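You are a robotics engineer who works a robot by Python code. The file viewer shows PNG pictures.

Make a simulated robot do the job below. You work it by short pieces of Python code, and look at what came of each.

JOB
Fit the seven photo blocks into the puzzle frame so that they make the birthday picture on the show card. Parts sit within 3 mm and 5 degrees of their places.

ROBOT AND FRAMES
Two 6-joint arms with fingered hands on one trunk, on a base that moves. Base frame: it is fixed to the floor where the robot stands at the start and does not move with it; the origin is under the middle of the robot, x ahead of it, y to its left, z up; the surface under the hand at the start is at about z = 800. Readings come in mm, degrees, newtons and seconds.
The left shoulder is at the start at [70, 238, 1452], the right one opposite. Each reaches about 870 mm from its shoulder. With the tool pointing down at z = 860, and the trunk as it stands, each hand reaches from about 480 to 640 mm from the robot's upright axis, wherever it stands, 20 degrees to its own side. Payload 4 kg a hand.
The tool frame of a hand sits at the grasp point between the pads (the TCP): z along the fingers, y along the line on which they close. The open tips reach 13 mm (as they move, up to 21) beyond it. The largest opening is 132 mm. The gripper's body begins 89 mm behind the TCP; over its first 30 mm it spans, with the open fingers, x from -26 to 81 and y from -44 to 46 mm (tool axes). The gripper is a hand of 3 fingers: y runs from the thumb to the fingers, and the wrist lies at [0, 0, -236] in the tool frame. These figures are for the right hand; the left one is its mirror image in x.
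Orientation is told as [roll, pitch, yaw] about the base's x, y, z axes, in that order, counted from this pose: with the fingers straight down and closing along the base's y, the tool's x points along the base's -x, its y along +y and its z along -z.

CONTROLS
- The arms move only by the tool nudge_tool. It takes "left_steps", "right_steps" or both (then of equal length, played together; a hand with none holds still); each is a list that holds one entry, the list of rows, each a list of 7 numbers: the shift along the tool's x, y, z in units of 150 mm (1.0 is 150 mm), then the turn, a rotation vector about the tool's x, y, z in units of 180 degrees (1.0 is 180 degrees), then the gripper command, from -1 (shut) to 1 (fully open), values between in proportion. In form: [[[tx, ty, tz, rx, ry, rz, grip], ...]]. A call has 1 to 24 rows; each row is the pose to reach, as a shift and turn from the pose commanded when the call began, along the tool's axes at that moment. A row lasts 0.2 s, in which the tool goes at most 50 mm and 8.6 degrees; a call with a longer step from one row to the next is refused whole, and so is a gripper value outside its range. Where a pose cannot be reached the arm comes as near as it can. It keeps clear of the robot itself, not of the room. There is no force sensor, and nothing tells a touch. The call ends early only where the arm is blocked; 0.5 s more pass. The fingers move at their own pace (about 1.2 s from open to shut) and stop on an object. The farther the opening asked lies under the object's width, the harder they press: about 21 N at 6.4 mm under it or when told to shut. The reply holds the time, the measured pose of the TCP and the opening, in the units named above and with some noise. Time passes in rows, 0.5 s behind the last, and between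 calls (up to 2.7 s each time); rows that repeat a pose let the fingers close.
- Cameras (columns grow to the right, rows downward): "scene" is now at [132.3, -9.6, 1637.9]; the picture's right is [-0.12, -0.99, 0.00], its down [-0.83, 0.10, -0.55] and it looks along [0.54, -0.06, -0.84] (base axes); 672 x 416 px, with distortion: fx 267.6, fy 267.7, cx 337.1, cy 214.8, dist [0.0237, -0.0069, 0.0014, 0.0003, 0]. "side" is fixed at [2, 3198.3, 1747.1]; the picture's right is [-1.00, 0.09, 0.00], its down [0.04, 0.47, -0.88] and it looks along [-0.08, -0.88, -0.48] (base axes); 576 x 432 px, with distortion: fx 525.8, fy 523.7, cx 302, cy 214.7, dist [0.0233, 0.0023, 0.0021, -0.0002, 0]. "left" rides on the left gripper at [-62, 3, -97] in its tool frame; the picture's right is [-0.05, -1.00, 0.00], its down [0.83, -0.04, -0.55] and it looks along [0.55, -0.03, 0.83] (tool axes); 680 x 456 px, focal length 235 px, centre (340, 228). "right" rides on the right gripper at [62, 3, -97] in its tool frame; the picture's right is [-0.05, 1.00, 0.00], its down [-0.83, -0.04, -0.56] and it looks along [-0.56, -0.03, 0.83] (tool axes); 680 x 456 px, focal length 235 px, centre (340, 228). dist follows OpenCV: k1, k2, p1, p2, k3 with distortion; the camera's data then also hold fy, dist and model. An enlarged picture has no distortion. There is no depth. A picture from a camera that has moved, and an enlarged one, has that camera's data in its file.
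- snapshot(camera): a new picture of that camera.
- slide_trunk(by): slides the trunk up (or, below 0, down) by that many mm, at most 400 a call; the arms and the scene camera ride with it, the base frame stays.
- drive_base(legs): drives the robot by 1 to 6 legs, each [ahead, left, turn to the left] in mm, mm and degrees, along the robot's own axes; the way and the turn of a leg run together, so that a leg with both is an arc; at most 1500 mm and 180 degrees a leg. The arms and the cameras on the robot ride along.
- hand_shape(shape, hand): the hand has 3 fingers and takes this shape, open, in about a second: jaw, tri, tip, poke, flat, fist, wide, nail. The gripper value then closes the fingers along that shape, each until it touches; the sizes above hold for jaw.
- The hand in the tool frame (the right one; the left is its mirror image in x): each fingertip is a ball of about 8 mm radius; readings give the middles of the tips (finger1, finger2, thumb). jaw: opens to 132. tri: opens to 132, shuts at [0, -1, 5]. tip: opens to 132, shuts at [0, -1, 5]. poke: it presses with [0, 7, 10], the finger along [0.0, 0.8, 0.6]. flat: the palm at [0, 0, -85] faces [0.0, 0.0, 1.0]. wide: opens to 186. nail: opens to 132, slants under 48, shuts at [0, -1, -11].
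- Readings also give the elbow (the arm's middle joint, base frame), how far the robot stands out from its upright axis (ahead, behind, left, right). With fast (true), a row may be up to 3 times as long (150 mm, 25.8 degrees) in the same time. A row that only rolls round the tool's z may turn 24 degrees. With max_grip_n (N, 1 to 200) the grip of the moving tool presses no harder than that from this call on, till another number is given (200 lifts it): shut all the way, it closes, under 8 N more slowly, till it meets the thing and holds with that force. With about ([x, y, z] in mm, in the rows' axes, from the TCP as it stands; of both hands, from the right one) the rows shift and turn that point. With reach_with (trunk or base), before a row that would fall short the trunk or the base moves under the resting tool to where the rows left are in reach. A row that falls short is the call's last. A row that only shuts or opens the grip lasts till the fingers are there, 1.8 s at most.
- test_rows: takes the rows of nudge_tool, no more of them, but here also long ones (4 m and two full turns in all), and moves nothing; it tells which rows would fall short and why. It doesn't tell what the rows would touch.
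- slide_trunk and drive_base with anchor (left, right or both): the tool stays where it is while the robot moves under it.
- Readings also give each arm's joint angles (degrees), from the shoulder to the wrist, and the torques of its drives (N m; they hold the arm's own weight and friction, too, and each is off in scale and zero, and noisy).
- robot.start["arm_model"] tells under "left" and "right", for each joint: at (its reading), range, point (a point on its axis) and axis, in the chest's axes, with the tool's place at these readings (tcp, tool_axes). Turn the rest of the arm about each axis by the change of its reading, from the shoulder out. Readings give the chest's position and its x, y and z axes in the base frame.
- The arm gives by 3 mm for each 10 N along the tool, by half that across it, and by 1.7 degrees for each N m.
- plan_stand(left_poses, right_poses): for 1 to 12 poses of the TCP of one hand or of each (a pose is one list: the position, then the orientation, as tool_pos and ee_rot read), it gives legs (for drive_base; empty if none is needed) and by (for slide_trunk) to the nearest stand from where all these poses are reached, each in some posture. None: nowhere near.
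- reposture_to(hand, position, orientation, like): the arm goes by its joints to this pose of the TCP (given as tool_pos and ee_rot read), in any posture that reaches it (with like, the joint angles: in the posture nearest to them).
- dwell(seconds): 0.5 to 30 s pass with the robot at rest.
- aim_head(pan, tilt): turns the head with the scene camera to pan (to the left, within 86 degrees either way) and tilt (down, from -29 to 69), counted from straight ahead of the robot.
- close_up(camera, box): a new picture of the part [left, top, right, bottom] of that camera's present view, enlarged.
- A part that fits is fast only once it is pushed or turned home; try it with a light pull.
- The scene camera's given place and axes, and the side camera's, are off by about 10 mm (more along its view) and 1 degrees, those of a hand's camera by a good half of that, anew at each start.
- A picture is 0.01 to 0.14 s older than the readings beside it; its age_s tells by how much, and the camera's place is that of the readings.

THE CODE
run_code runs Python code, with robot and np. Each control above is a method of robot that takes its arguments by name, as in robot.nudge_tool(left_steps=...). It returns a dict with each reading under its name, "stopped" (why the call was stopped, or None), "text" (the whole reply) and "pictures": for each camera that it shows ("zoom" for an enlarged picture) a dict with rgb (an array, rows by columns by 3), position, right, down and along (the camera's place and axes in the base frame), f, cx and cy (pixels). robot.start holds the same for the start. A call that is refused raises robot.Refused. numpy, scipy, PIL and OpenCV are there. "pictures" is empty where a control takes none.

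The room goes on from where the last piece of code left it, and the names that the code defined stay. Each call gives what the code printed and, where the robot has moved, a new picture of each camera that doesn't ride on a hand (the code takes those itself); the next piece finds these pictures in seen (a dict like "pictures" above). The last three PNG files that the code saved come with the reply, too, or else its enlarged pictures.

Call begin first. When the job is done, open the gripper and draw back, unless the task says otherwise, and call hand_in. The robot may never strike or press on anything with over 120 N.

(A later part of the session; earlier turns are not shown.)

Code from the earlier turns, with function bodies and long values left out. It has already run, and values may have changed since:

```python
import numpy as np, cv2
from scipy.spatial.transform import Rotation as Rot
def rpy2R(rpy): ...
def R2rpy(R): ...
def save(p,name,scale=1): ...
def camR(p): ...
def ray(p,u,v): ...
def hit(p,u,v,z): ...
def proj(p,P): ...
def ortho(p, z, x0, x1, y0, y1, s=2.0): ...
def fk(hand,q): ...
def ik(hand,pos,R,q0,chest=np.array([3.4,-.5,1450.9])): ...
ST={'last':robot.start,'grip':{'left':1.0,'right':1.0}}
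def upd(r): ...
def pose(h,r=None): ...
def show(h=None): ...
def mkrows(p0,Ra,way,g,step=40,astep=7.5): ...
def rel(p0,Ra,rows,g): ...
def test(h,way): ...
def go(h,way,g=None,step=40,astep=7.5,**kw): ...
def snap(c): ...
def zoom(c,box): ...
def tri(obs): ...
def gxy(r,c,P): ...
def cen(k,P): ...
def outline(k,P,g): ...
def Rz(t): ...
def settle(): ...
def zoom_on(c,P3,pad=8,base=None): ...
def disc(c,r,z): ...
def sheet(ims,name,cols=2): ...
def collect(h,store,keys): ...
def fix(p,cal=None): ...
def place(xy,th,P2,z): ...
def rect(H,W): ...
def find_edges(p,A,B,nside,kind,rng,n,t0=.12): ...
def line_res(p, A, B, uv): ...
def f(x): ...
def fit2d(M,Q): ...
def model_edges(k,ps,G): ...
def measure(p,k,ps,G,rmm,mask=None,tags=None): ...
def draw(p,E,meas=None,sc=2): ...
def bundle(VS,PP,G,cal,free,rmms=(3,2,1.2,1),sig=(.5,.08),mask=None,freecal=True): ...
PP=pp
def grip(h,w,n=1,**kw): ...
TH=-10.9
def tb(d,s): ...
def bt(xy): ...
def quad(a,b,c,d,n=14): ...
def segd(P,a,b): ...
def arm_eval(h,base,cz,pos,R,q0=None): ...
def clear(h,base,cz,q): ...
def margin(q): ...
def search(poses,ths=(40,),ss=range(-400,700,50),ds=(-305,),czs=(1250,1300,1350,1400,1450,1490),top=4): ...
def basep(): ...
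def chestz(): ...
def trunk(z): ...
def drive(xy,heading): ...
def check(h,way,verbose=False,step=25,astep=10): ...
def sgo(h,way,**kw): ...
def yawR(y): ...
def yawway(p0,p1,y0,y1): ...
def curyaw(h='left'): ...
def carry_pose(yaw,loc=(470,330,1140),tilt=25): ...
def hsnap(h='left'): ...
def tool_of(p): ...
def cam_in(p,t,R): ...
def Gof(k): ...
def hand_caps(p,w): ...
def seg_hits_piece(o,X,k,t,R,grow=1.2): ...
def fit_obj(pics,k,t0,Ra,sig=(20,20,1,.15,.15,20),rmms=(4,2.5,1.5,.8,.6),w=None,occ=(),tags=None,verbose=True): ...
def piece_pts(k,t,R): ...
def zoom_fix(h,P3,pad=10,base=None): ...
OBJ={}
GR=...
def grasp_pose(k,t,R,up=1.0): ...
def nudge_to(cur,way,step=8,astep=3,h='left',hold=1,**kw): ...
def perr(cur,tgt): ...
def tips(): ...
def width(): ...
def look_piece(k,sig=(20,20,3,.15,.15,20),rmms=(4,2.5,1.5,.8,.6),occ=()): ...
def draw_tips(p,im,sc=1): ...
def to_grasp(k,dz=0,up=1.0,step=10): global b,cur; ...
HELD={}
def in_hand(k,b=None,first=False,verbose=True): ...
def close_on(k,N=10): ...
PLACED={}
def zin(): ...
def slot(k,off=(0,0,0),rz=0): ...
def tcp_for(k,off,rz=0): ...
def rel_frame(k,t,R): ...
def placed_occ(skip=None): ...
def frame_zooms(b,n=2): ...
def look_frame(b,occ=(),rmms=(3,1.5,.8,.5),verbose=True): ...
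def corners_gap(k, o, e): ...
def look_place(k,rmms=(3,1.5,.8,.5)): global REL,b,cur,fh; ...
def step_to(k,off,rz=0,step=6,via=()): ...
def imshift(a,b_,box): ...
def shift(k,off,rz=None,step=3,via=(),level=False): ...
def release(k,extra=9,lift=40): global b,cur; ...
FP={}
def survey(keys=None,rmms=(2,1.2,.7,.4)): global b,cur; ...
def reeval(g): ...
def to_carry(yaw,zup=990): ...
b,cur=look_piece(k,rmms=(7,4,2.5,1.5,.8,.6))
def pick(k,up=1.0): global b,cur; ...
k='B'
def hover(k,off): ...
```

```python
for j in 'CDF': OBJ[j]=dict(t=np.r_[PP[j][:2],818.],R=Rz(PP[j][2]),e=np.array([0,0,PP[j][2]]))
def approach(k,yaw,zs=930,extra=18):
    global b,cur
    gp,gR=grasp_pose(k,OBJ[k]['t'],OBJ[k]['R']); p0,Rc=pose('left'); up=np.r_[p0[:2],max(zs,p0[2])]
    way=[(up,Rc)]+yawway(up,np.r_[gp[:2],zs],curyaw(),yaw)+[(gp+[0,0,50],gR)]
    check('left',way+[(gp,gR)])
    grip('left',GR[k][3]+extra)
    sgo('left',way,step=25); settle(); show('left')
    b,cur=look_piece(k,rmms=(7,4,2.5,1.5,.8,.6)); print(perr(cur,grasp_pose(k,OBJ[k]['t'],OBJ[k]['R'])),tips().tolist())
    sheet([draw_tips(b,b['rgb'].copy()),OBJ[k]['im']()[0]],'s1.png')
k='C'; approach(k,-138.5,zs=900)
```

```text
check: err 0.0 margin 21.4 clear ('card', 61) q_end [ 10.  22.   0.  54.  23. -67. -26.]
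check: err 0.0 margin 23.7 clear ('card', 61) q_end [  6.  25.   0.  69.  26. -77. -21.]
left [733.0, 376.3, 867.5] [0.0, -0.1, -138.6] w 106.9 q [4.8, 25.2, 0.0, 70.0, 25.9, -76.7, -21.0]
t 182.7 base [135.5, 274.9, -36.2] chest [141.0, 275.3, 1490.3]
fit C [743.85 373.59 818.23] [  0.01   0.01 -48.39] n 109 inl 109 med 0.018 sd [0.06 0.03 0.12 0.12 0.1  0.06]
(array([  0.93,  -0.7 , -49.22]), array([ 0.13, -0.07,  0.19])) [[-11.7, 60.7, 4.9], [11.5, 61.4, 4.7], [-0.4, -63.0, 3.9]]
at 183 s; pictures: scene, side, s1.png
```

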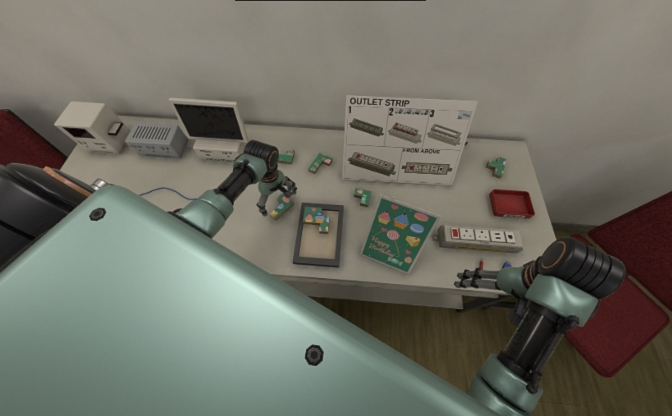

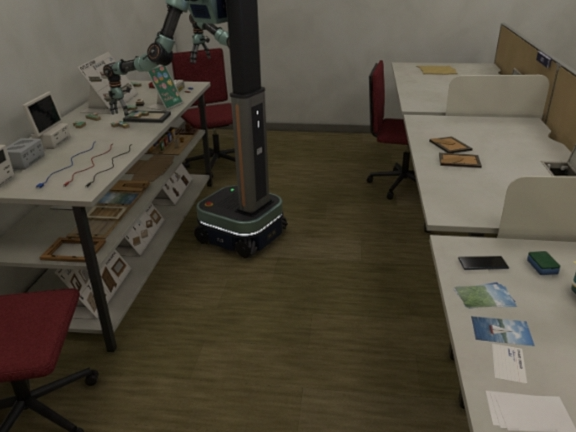

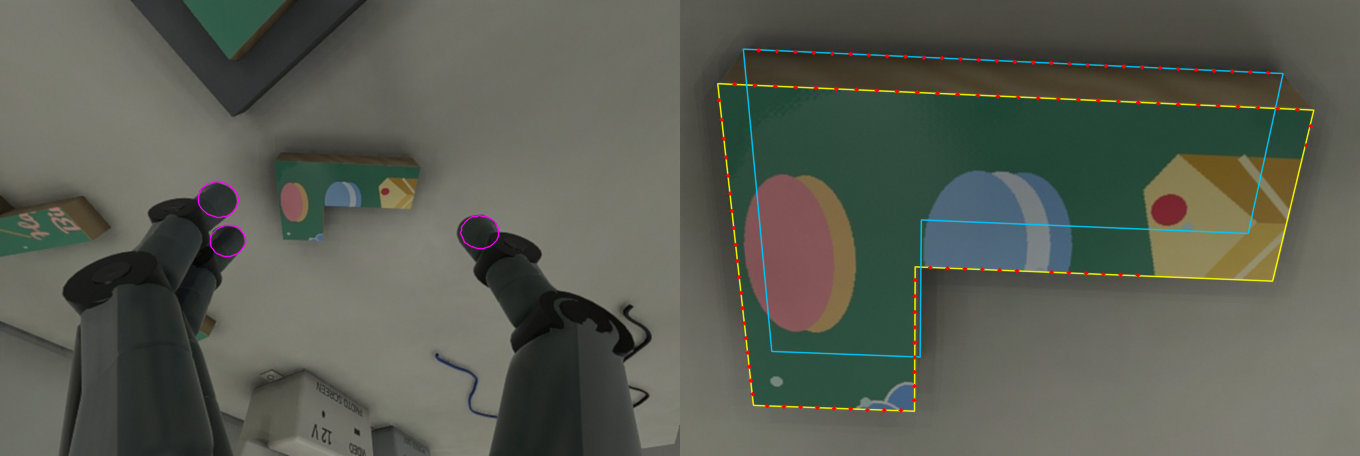

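```python
pick(k,up=1.5)
p0,Rc=pose('left'); tp,tR=tcp_for(k,(2,-2.5,40))
sgo('left',[(p0+[0,0,25],Rc),(tp+[0,0,20],tR),(tp,tR)],step=20,astep=5); settle(); show('left')
look_place(k,(8,5,3,1.5,.8,.5))
sheet(OBJ['fr']['im']()+[b,fh['im']()[0]],'s1.png')
```

```text
fit C [743.81 374.58 818.98] [  0.03   0.02 -48.48] n 109 inl 109 med 0.016 sd [0.06 0.04 0.1  0.12 0.09 0.06]
to go (array([ -0.43,  -0.26, -16.11]), array([ 0.04, -0.1 ,  0.18])) chest 1490.3
fit C [743.37 373.85 817.87] [ -0.02   0.05 -48.38] n 110 inl 110 med 0.016 sd [0.07 0.04 0.1  0.11 0.08 0.07]
to go (array([ 0.44,  0.44, -0.11]), array([-0.39, -0.15, -0.26])) chest 1490.3
width 81.6 [[-12.3, 48.0, 5.2], [12.2, 48.4, 5.1], [-1.0, -53.3, 4.0]]
in hand C [6.52 5.66 1.71] rot(tool axes) [-0.6  -0.16  0.33] n 106 106 sd [0.08 0.05 0.12 0.18 0.12 0.1 ]
width 81.5
in hand C [6.64 5.65 2.  ] rot(tool axes) [-0.84 -0.22  0.36] n 107 105 sd [0.09 0.05 0.12 0.18 0.12 0.1 ]
check: err 0.0 margin 23.9 clear ('card', 40) q_end [ 12.   1.   0.  69.   1. -83.  25.]
left [660.7, 192.3, 873.3] [-1.0, -0.3, -101.0] w 81.5 q [11.4, 0.6, 0.0, 70.8, 1.2, -82.9, 25.0]
t 194.4 base [135.5, 274.9, -36.3] chest [141.0, 275.8, 1490.2]
in hand C [6.44 5.55 1.66] rot(tool axes) [-0.91 -0.3   0.43] n 95 90 sd [0.06 0.06 0.1  0.16 0.2  0.11]
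fit fr [623.21 249.8  818.63] [ -0.12   0.06 -10.9 ] n 330 inl 330 med 0.022 sd [0.03 0.02 0.02 0.02 0.02 0.02]
  block off its place [-0.42 -3.85 40.68] tilt/turn [-0.5   0.05 -0.49] {'top': 0.89, 'bot': 90.14, 'left': 64.85, 'right': -3.56, 'zlow': 32.72, 'zhigh': 33.31}
at 194 s; pictures: scene, side, s1.png
```

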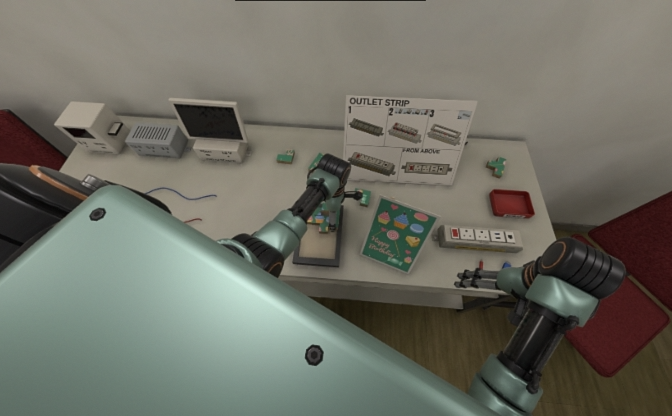

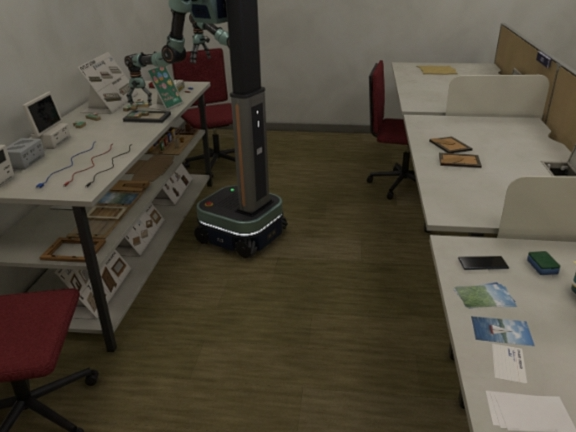

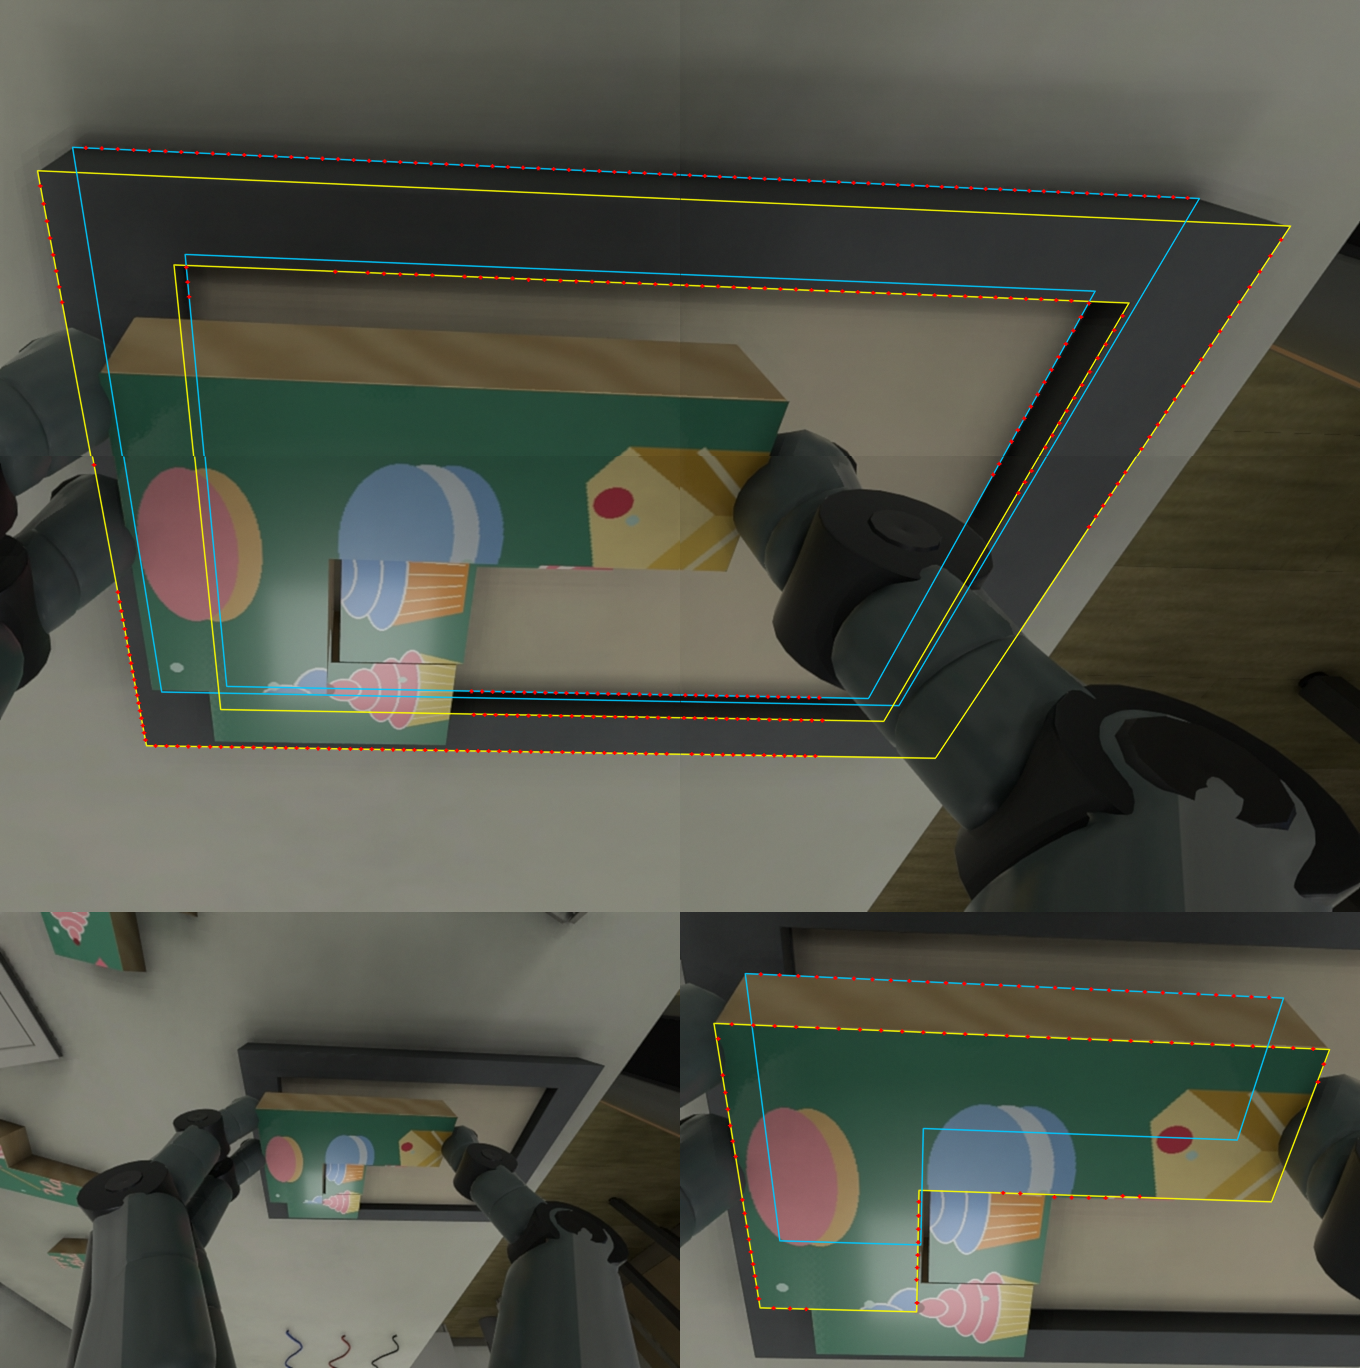

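```python
shift(k,(1.2,-2,22),rz=0,step=6,level=True)
shift(k,(1.0,-1.8,10.5),rz=0,step=4)
shift(k,(-0.45,0.15,9.5),rz=0,step=2)
sheet([b,fh['im']()[0]],'s1.png')
```

```text
in hand C [6.45 5.56 1.7 ] rot(tool axes) [-1.   -0.37  0.47] n 90 89 sd [0.07 0.06 0.1  0.15 0.22 0.12]
fit fr [623.21 249.55 820.21] [ -0.01  -0.07 -10.93] n 310 inl 310 med 0.026 sd [0.03 0.02 0.02 0.02 0.02 0.02]
  block off its place [ 1.22 -2.21 22.59] tilt/turn [ 0.06 -0.28 -0.01] {'top': -0.54, 'bot': 92.07, 'left': 62.96, 'right': -1.43, 'zlow': 14.72, 'zhigh': 15.21}
in hand C [6.38 5.51 1.61] rot(tool axes) [-1.03 -0.45  0.46] n 86 85 sd [0.07 0.06 0.1  0.19 0.22 0.12]
fit fr [623.1  247.57 820.98] [  0.03  -0.1  -10.94] n 258 inl 257 med 0.017 sd [0.05 0.02 0.03 0.02 0.03 0.02]
  block off its place [ 1.31 -2.1  10.06] tilt/turn [-0.03 -0.3   0.02] {'top': -0.64, 'bot': 92.17, 'left': 62.87, 'right': -1.35, 'zlow': 2.18, 'zhigh': 2.67}
in hand C [6.39 5.49 1.56] rot(tool axes) [-1.03 -0.32  0.45] n 88 87 sd [0.07 0.06 0.1  0.2  0.22 0.12]
fit fr [623.09 246.94 819.47] [ -0.05  -0.03 -10.95] n 264 inl 263 med 0.021 sd [0.05 0.02 0.03 0.02 0.03 0.02]
  block off its place [-0.65  0.37  9.93] tilt/turn [ 0.09 -0.31  0.02] {'top': 1.31, 'bot': 90.22, 'left': 60.36, 'right': 1.14, 'zlow': 2.01, 'zhigh': 2.58}
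at 199 s; pictures: scene, side, s1.png
```

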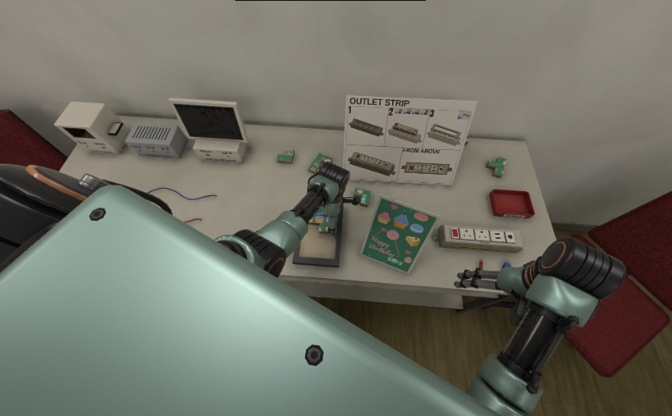

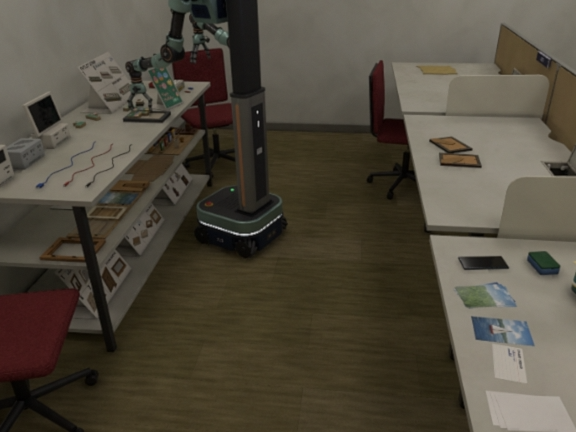

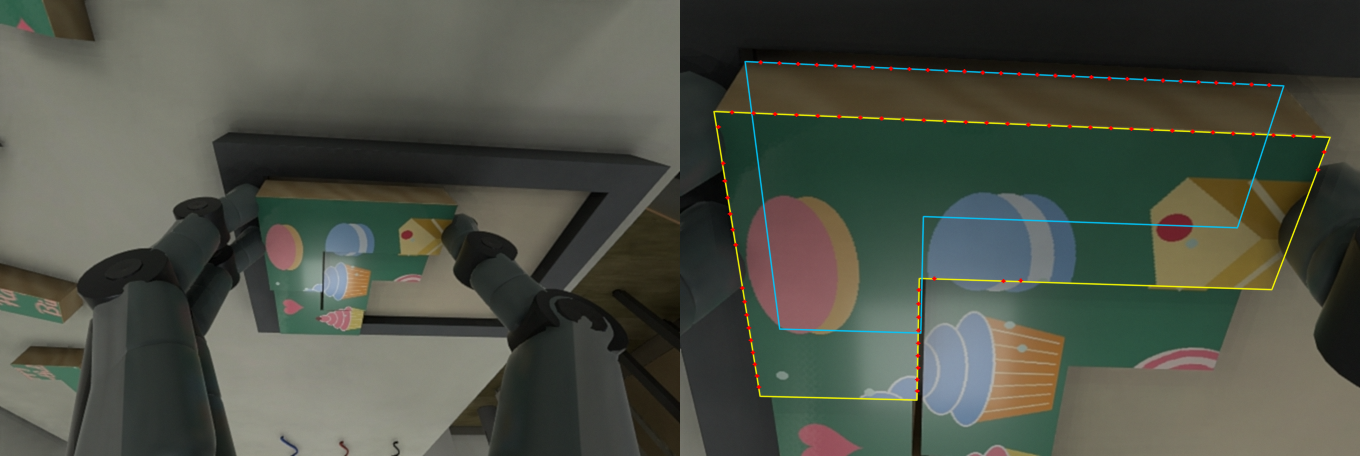

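```python
shift(k,(-0.4,0.15,2.8),step=2.5)
assert REL[0][2]<4.5
shift(k,(0.55,-0.55,2.6),step=2)
sheet([b,fh['im']()[0]],'s1.png')
```

```text
in hand C [6.97 5.9  1.23] rot(tool axes) [ 1.61  3.54 -0.82] n 84 82 sd [0.1  0.07 0.12 0.19 0.32 0.16]
fit fr [623.83 249.13 818.99] [  0.11  -0.05 -10.88] n 251 inl 250 med 0.022 sd [0.05 0.02 0.03 0.02 0.03 0.02]
  block off its place [0.47 0.34 3.32] tilt/turn [3.89 2.07 1.28] {'top': 0.56, 'bot': 90.47, 'left': 58.49, 'right': 1.21, 'zlow': -7.07, 'zhigh': -1.85}
in hand C [6.99 5.96 1.15] rot(tool axes) [ 1.91  3.73 -0.99] n 80 77 sd [0.11 0.07 0.13 0.22 0.33 0.18]
fit fr [623.78 249.1  819.03] [  0.1   -0.08 -10.88] n 254 inl 251 med 0.023 sd [0.06 0.02 0.03 0.02 0.04 0.02]
  block off its place [0.57 0.25 3.29] tilt/turn [4.15 2.31 1.53] {'top': 0.47, 'bot': 90.47, 'left': 58.35, 'right': 0.98, 'zlow': -7.35, 'zhigh': -1.62}
at 202 s; pictures: scene, side, s1.png
```

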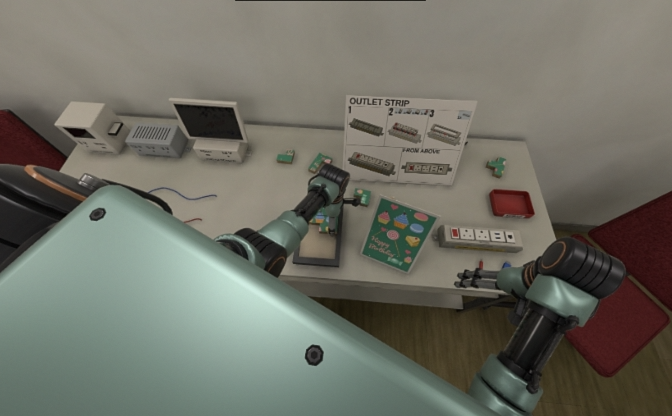

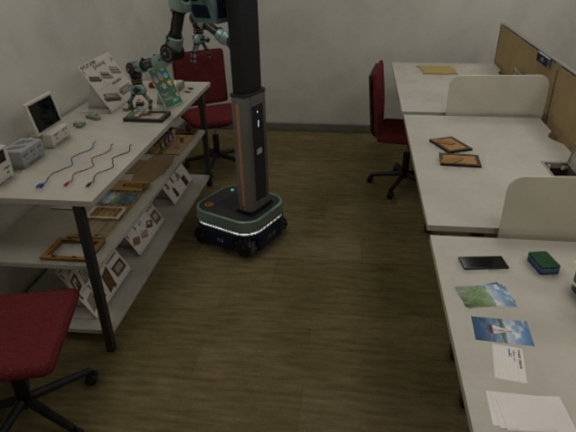

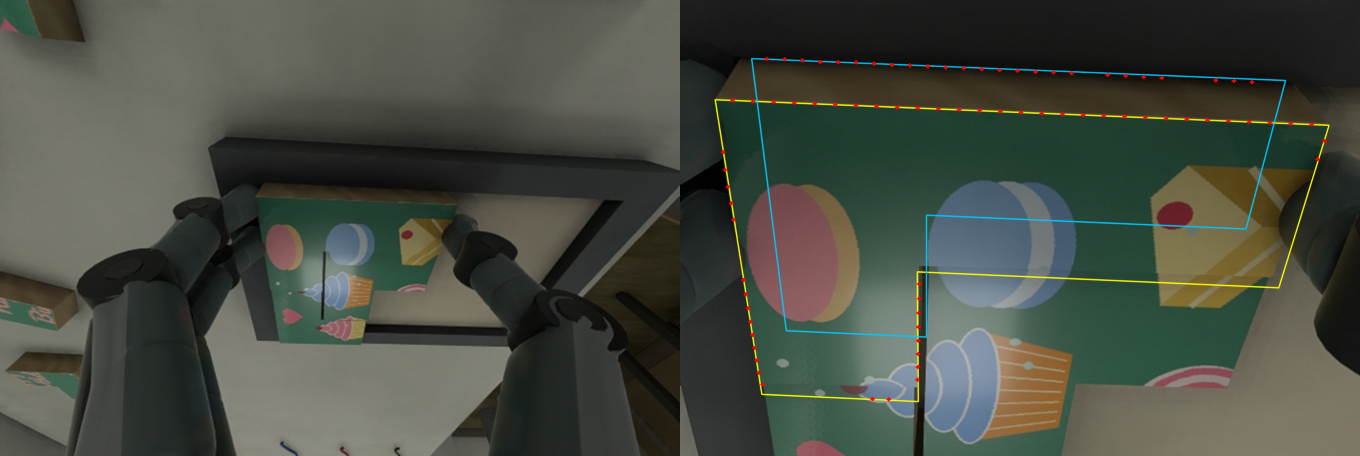

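```python
def set_held(k,t,rv): HELD[k]=(np.array(t,float),Rot.from_rotvec(np.radians(rv)).as_matrix()@yawR(GR[k][2]).T)
LOCK={}
def in_hand(k,b=None,first=False,verbose=True):
    b=b or hsnap(); t,R=tool_of(b)
    ht,hR=LOCK.get(k,HELD[k]); t0=t+R@ht; Ra=R@hR
    z=zoom_fix('left',piece_pts(k,t0,Ra),base=b)
    if k in LOCK: f=fit_obj([z],k,t0,Ra,sig=(.4,.4,.15,.25,.25,.6),rmms=(1.2,.7,.4),w=width(),tags=['pt'],verbose=False)
    else: f=fit_obj([z],k,t0,Ra,sig=(10,10,5,3,3,10),rmms=(3,2,1.2,.8,.5) if first else (1.5,.8,.5),w=width(),verbose=False)
    HELD[k]=(R.T@(f['t']-t),R.T@f['R'])
    nom=yawR(GR[k][2]).T
    if verbose: print('in hand',k,HELD[k][0].round(2),'rot(tool axes)',np.degrees(Rot.from_matrix(HELD[k][1]@nom.T).as_rotvec()).round(2),'n',f['n'],f['inl'],'sd',f['sd'].round(2))
    return f
set_held('C',(6.42,5.52,1.62),(-1.02,-.36,.46)); LOCK['C']=HELD['C']
look_place(k,(2.5,1.5,.8,.5))
sheet([fh['im'](2)[0]],'s1.png',1)
```

```text
in hand C [6.38 5.46 1.59] rot(tool axes) [-1.03 -0.57  0.45] n 59 58 sd [0.06 0.05 0.08 0.14 0.16 0.09]
fit fr [623.8  249.09 819.03] [  0.1   -0.07 -10.9 ] n 235 inl 235 med 0.016 sd [0.05 0.03 0.03 0.02 0.03 0.03]
  block off its place [ 0.06 -0.32  2.87] tilt/turn [-0.18 -0.61  0.03] {'top': 0.51, 'bot': 91.02, 'left': 61.13, 'right': 0.36, 'zlow': -5.31, 'zhigh': -4.26}
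at 202 s; pictures: s1.png
```

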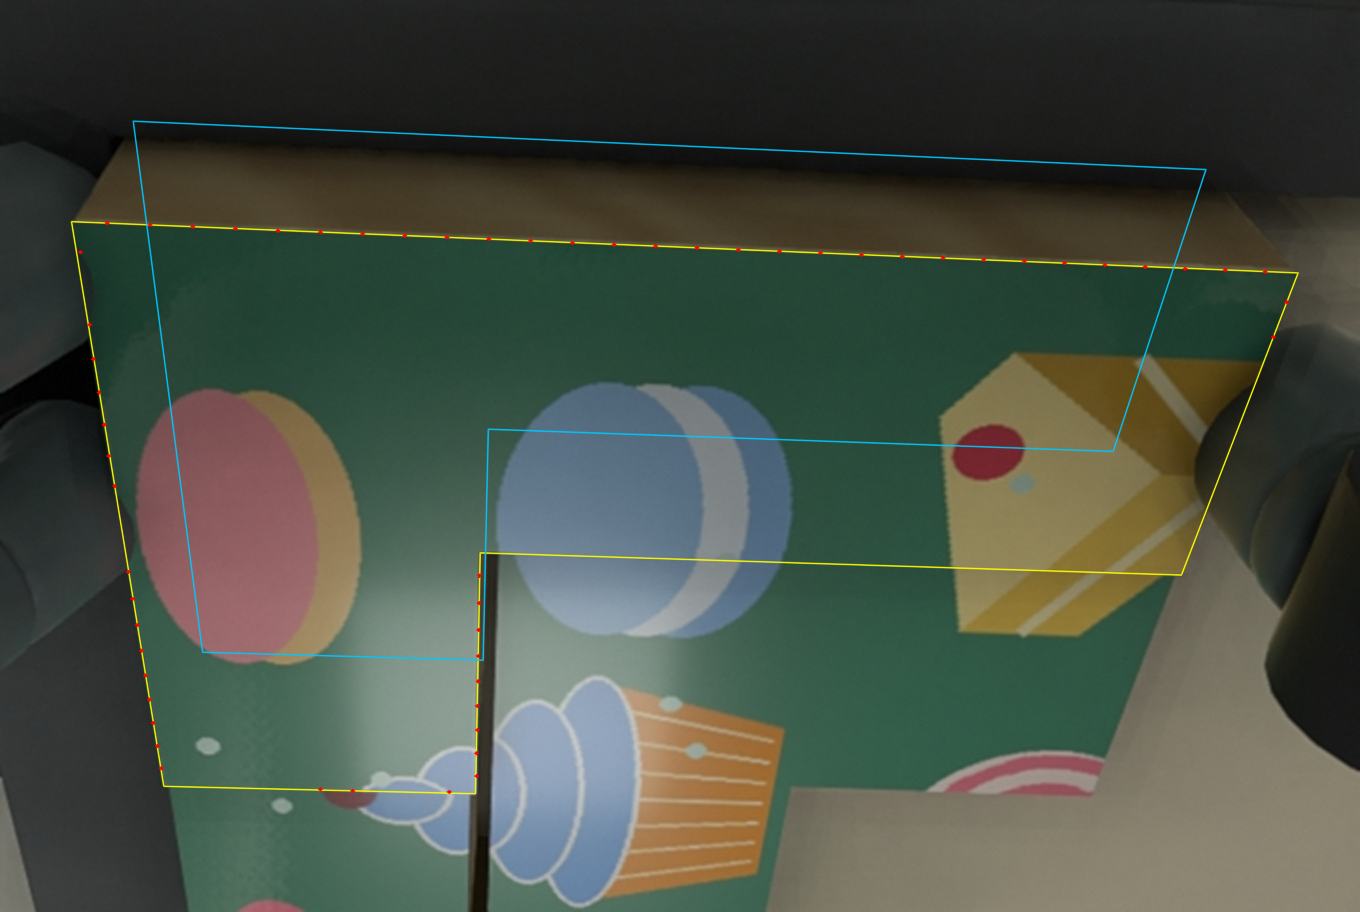

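```python
shift(k,(0.5,-0.55,2.6),step=2)
release(k)
sheet([b,FP['C']['im']()[0],FP['B']['im']()[0],zoom('scene',[285,195,365,275])],'s1.png')
```

```text
in hand C [6.37 5.45 1.58] rot(tool axes) [-1.04 -0.59  0.45] n 59 58 sd [0.06 0.05 0.08 0.15 0.16 0.1 ]
fit fr [623.79 249.12 819.03] [  0.1   -0.07 -10.9 ] n 236 inl 236 med 0.017 sd [0.05 0.03 0.03 0.02 0.03 0.03]
  block off its place [ 0.05 -0.35  2.88] tilt/turn [-0.19 -0.61  0.04] {'top': 0.51, 'bot': 91.02, 'left': 61.15, 'right': 0.32, 'zlow': -5.3, 'zhigh': -4.25}
fit fr [622.85 247.85 819.85] [  0.02  -0.08 -10.86] n 270 inl 265 med 0.021 sd [0.05 0.02 0.03 0.02 0.03 0.02]
  C off [-1.6  -0.37 -0.06] rot [-0.01 -0.1  -0.51] n 71 71 sd [0.08 0.06 0.1  0.15 0.18 0.1 ]
fit fr [623.16 248.11 818.92] [  0.01  -0.05 -10.83] n 308 inl 308 med 0.022 sd [0.03 0.02 0.03 0.02 0.03 0.02]
  A off [0.65 0.52 0.  ] rot [-0.04 -0.07  0.02] n 53 53 sd [0.06 0.16 0.15 0.12 0.13 0.07]
  B off [-1.02  0.64 -0.23] rot [ 0.25 -0.09 -0.18] n 30 30 sd [0.07 0.21 0.31 0.57 0.45 0.22]
  C off [-1.56 -0.39 -0.06] rot [ 0.04 -0.03 -0.48] n 71 71 sd [0.07 0.06 0.13 0.19 0.23 0.1 ]
at 208 s; pictures: scene, side, s1.png
```

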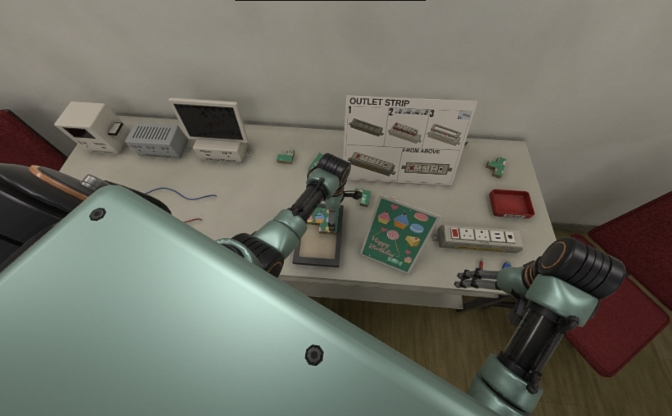

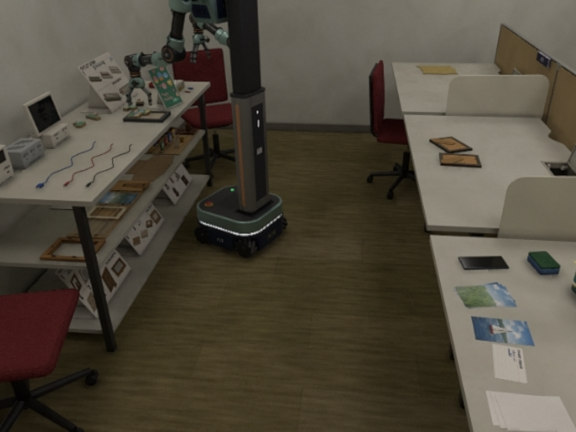

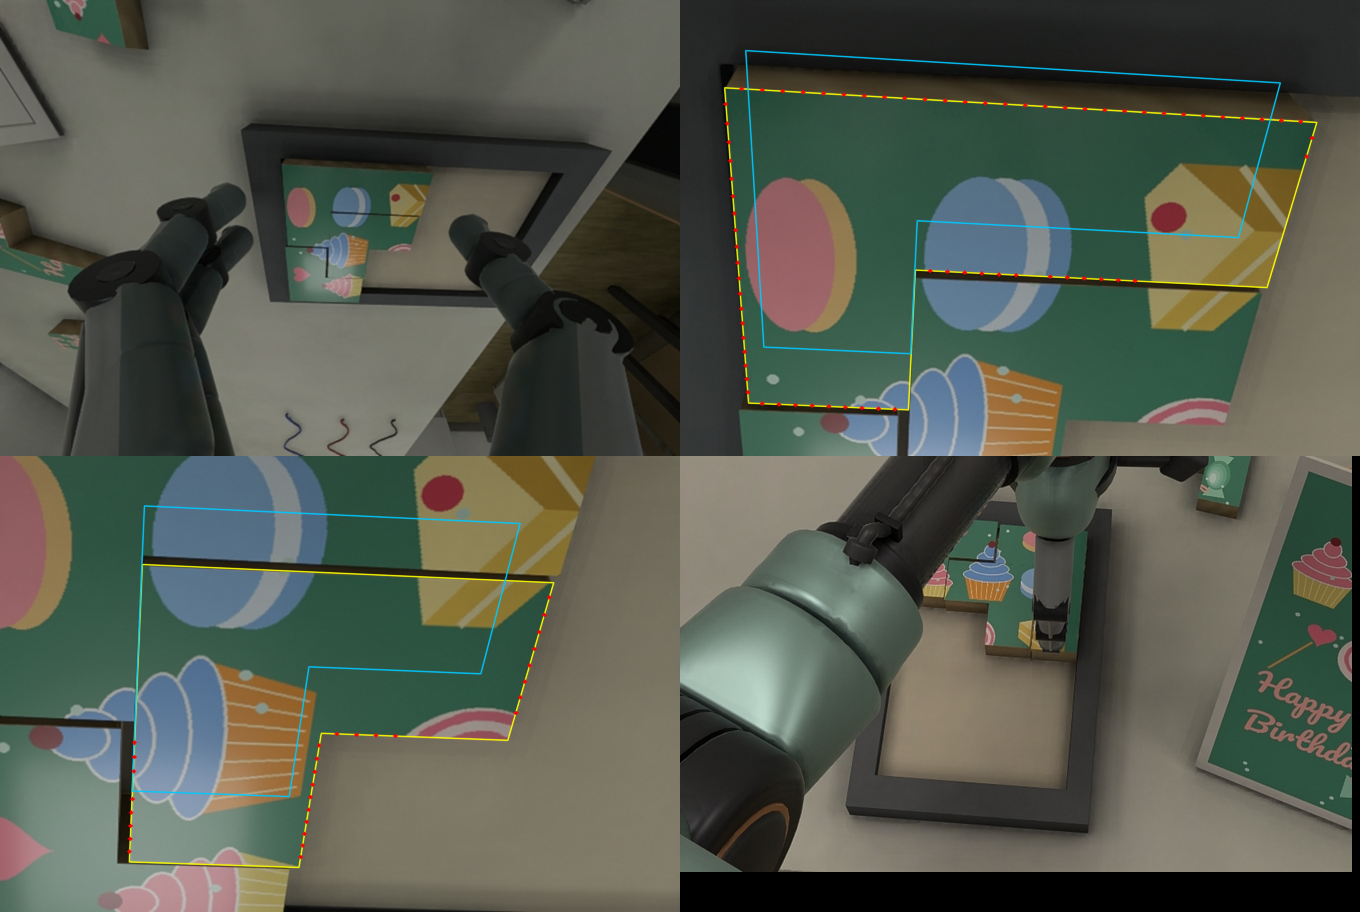

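```python
GR['D']=(3.85,.5,-180,29.4)
for k in 'DF':
    gp,gR=grasp_pose(k,OBJ[k]['t'],OBJ[k]['R']); print(k,gp.round(),bt(gp).round(),R2rpy(gR).round())
    search([(gp,gR),(gp+[0,0,80],gR)],ths=(40,50,60),ss=range(250,600,50),czs=(1250,1300,1350,1400),top=6)
```

```text
D [915. 239. 819.] [439. 328.] [  0.   0. 145.]
(40, -305, 250, 1300, 14, 25) [ 30.  34.   0.  54.  29. -89. -94.] [  30.   39.    0.   66.   34. -101.  -89.]
(40, -305, 250, 1350, 15, 25) [ 33.  31.   0.  41.  26. -80. -97.] [ 29.  36.   0.  59.  31. -94. -92.]
(40, -305, 300, 1300, 13, 25) [ 35.  29.   0.  50.  23. -89. -92.] [  35.   32.    0.   63.   26. -102.  -88.]
(40, -305, 300, 1350, 13, 25) [ 38.  26.   0.  36.  21. -79. -95.] [ 34.  30.   0.  56.  24. -94. -90.]
(40, -305, 350, 1300, 14, 25) [ 41.  23.   0.  44.  17. -88. -91.] [  41.   26.    0.   58.   20. -101.  -88.]
(40, -305, 400, 1250, 9, 25) [ 46.  19.   0.  46.  13. -94. -87.] [  48.   21.    0.   57.   14. -106.  -86.]
F [958. 358. 819.] [459. 453.] [  0.   0. 166.]
(40, -305, 350, 1300, 17, 56) [ 34.  36.   0.  45.  29. -86. -78.] [ 33.  41.   0.  59.  34. -98. -73.]
(50, -305, 500, 1300, 16, 56) [ 34.  35.   0.  47.  28. -87. -66.] [ 33.  39.   0.  60.  32. -99. -62.]
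(40, -305, 400, 1300, 16, 56) [ 39.  31.   0.  42.  24. -86. -76.] [ 38.  35.   0.  57.  27. -99. -72.]
(50, -305, 450, 1300, 14, 56) [ 27.  40.   0.  52.  35. -87. -67.] [ 26.  46.   0.  65.  41. -98. -62.]
(40, -305, 300, 1300, 14, 56) [ 30.  41.   0.  46.  35. -85. -81.] [ 28.  47.   0.  60.  40. -96. -75.]
(50, -305, 450, 1350, 14, 56) [ 31.  37.   0.  39.  31. -78. -72.] [ 26.  43.   0.  58.  38. -91. -65.]
at 208 s; pictures: none, as the robot has not moved
```

```python
to_carry(-190)
FAR=(tb(-310,300),TH-40)
drive(*FAR); show('left')
sgo('left',[(np.r_[tb(260,380),1090],yawR(-210))],step=25); show('left')
def trunk_safe(z):
    q=ST['last']['left_joint angles']; cl=[clear('left',basep(),c_,q) for c_ in np.linspace(chestz(),z,6)]; print(cl, 'tcp z ->',pose('left')[0][2]+z-chestz())
    assert min(c_[1] for c_ in cl)>15 and pose('left')[0][2]+z-chestz()>870
    trunk(z)
trunk_safe(1310); show()
k='D'; approach(k,-215,zs=900)
```

```text
check: err 0.0 margin 5.4 clear ('card', 42) q_end [ -1.  35.   0. 126.  31. -94. -44.]
base [177.2 351.1 -50.9] d,s [-307.  298.]
left [727.9, 197.3, 1138.9] [11.9, 22.2, 157.8] w 98.6 q [-1.9, 35.3, 0.0, 126.9, 31.1, -94.3, -43.3]
t 216.9 base [177.2, 351.1, -50.9] chest [181.2, 352.6, 1491.1]
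check: err 0.0 margin 8.8 clear ('card', 159) q_end [ -8.  57.   0. 113.  57. -95. -50.]
left [748.9, 319.5, 1090.5] [0.2, 0.1, 150.0] w 98.6 q [-8.5, 58.3, 0.0, 114.1, 57.5, -94.3, -48.7]
t 218.5 base [177.0, 350.7, -50.9] chest [180.2, 349.4, 1489.8]
[('card', 210), ('card', 198), ('card', 192), ('card', 191), ('card', 192), ('card', 193)] tcp z -> 910.7
left [746.4, 321.1, 911.9] [0.0, -0.2, 150.0] w 98.6 q [-8.1, 57.8, 0.0, 114.0, 57.2, -94.9, -48.9]
right [258.3, -90.4, 864.1] [-0.1, -0.1, -50.8] w 131.8 q [-1.0, -6.2, 0.0, 116.7, -6.8, -115.3, -93.1]
t 221.3 base [177.0, 350.7, -50.9] chest [178.5, 348.6, 1312.0]
check: err 0.0 margin 9.3 clear ('poster', 25) q_end [ 36.  28.   0.  47.  23. -87. -93.]
check: err 0.0 margin 9.3 clear ('poster', 29) q_end [ 35.  31.   0.  57.  25. -95. -90.]
left [914.4, 238.4, 868.9] [-0.2, 0.3, 145.2] w 47.9 q [33.5, 31.3, 0.0, 59.2, 25.6, -95.8, -89.4]
t 226.5 base [177.0, 350.7, -50.9] chest [179.9, 347.8, 1311.9]
fit D [924.91 220.47 818.07] [ -0.03   0.05 -35.05] n 67 inl 65 med 0.015 sd [0.06 0.03 0.13 0.11 0.12 0.05]
(array([  0.33,  -1.99, -50.25]), array([ 0.04,  0.31, -0.21])) [[-12.0, 32.1, 5.0], [11.6, 31.9, 5.2], [0.2, -33.5, 3.7]]
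at 226 s; pictures: scene, side, s1.png
```

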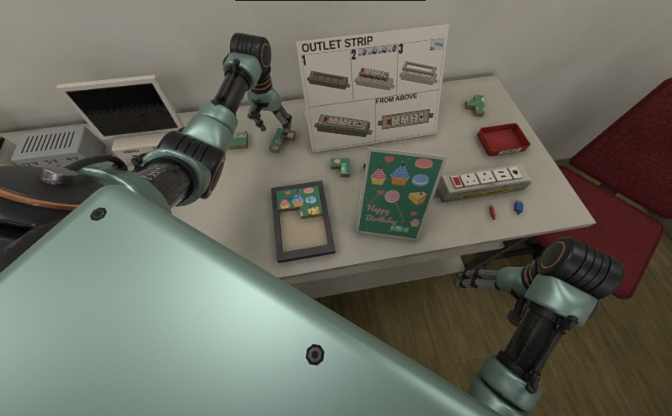

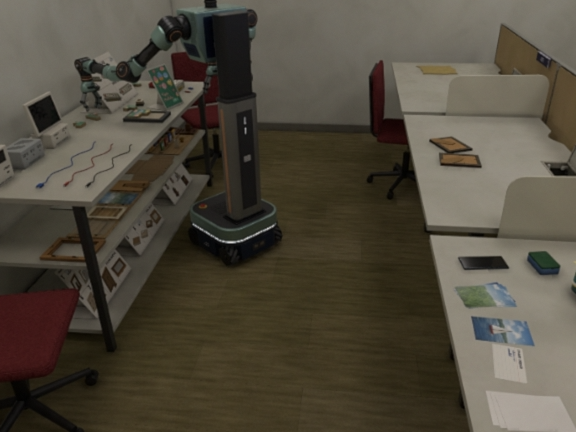

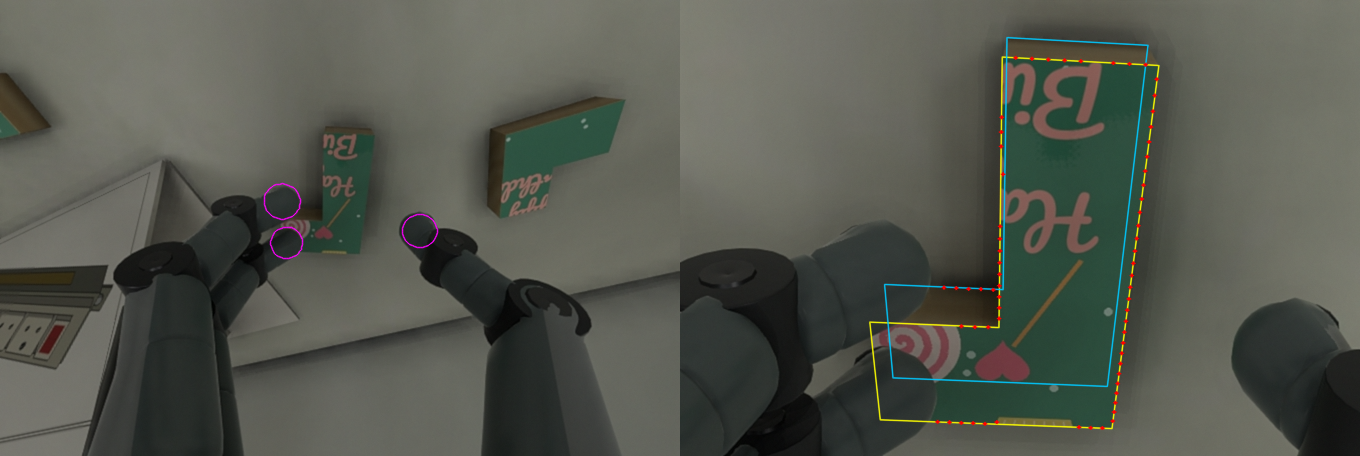

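```python
pick('D',up=1.2)
tp,tR=tcp_for('D',(-4,2,40))
for cz in (1400,1450,1490): print(cz,arm_eval('left',basep(),cz,tp,tR,ST['last']['left_joint angles']),arm_eval('left',basep(),cz,tp-[0,0,40],tR,ST['last']['left_joint angles']))
```

```text
fit D [927.38 221.42 819.86] [  0.07   0.09 -35.02] n 72 inl 71 med 0.025 sd [0.06 0.03 0.1  0.09 0.11 0.05]
to go (array([ -0.25,   0.79, -15.86]), array([-0.18,  0.02,  0.27])) chest 1311.9
fit D [925.92 220.56 818.4 ] [  0.09   0.13 -35.04] n 81 inl 78 med 0.026 sd [0.05 0.03 0.09 0.09 0.1  0.05]
to go (array([-0.27, -0.8 , -0.12]), array([-0.16,  0.01,  0.28])) chest 1311.9
width 25.7 [[-11.7, 22.0, 4.7], [11.8, 21.4, 4.8], [-0.2, -20.2, 4.4]]
in hand D [18.32  8.86  0.84] rot(tool axes) [ 0.16 -0.24 -0.39] n 63 62 sd [0.07 0.04 0.12 0.12 0.14 0.05]
width 25.7
in hand D [18.45  8.86  1.18] rot(tool axes) [ 0.22 -0.48 -0.39] n 64 64 sd [0.08 0.04 0.13 0.12 0.14 0.06]
1400 (array([-20.80792946,  17.52798996,   0.        , 117.50027016,  16.18896313, -95.15777654, -42.31267107]), np.float64(3.598354666506942e-13), ('card', 115)) (array([-20.45210429,  14.68123833,   0.        , 110.25399012,  13.51748523, -88.80330104, -45.28381756]), np.float64(5.282102179945084e-13), ('card', 111))
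1450 (array([-20.23458094,  14.06171108,   0.        , 108.32907602,  12.97278715, -87.19327213, -45.92574778]), np.float64(2.0026710178519054e-13), ('card', 115)) (array([-18.86348784,  11.89275408,   0.        , 100.13140734,  11.18159369, -80.65814433, -48.18609043]), np.float64(2.299508940997987e-13), ('card', 111))
1490 (array([-18.86348784,  11.89275408,   0.        , 100.13140734,  11.18159369, -80.65814433, -48.18609043]), np.float64(3.143429131987161e-13), ('card', 115)) (array([-16.67756403,  10.13723928,   0.        ,  91.01032892,   9.88995862, -73.90794769, -50.08325256]), np.float64(2.304235506343341e-13), ('card', 111))
at 234 s; pictures: scene, side, s1.png
```

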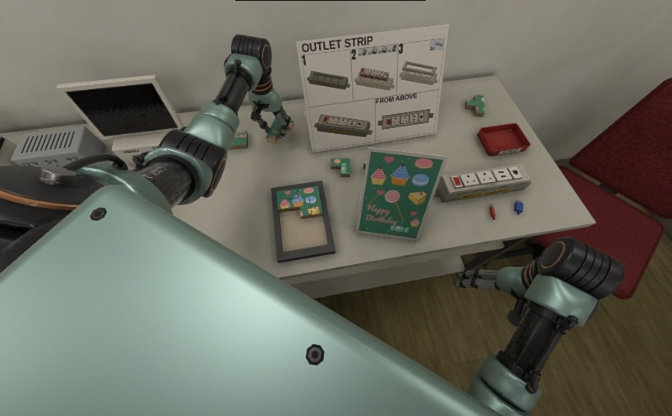

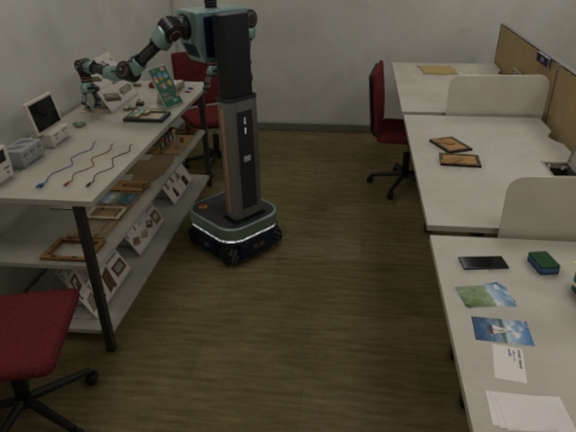

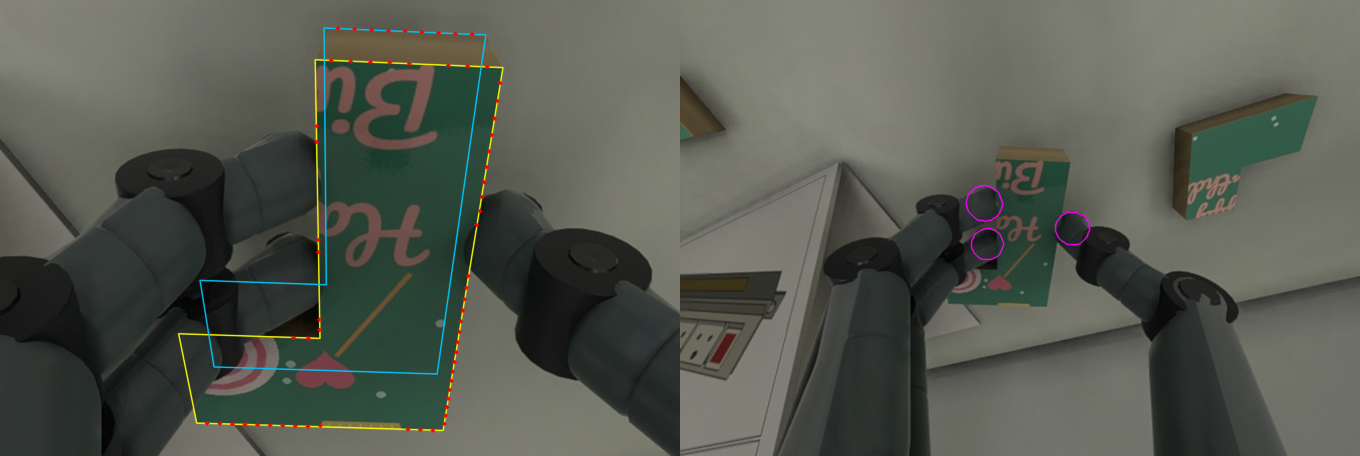

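```python
k='D'
p0,Rc=pose('left')
sgo('left',[(np.r_[tb(400,370),885],Rc),(np.r_[tb(280,370),885],yawR(-195))],step=25)
trunk_safe(1470)
tp,tR=tcp_for(k,(-4,3,40))
sgo('left',[(tp+[0,0,110],tR),(tp,tR)],step=25); settle(); show('left')
look_place(k,(8,5,3,1.5,.8,.5)); LOCK[k]=HELD[k]
sheet(OBJ['fr']['im']()+[b,fh['im']()[0]],'s1.png')
```

```text
check: err 0.0 margin 13.6 clear ('poster', 47) q_end [ -3.  48.   0. 106.  48. -98. -42.]
[('poster', 150), ('poster', 163), ('poster', 176), ('poster', 189), ('card', 193), ('card', 197)] tcp z -> 1044.5000000000002
check: err 0.0 margin 13.6 clear ('card', 116) q_end [-20.  13.   0. 105.  12. -84. -47.]
left [602.3, 302.1, 869.3] [0.2, 0.4, 168.6] w 25.7 q [-20.1, 13.3, 0.0, 105.0, 12.2, -83.9, -47.0]
t 242.5 base [177.0, 350.7, -50.9] chest [178.5, 347.3, 1468.3]
in hand D [18.51  8.79  1.06] rot(tool axes) [ 0.31 -0.71 -0.39] n 55 55 sd [0.08 0.03 0.13 0.19 0.13 0.06]
fit fr [622.54 248.69 820.65] [  0.03   0.09 -10.97] n 199 inl 199 med 0.021 sd [0.02 0.03 0.02 0.04 0.01 0.02]
  block off its place [-4.57  2.82 39.03] tilt/turn [ 0.13  0.16 -0.08] {'top': 65.36, 'bot': 26.14, 'left': -2.17, 'right': 63.58, 'zlow': 31.24, 'zhigh': 31.63}
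at 243 s; pictures: scene, side, s1.png
```

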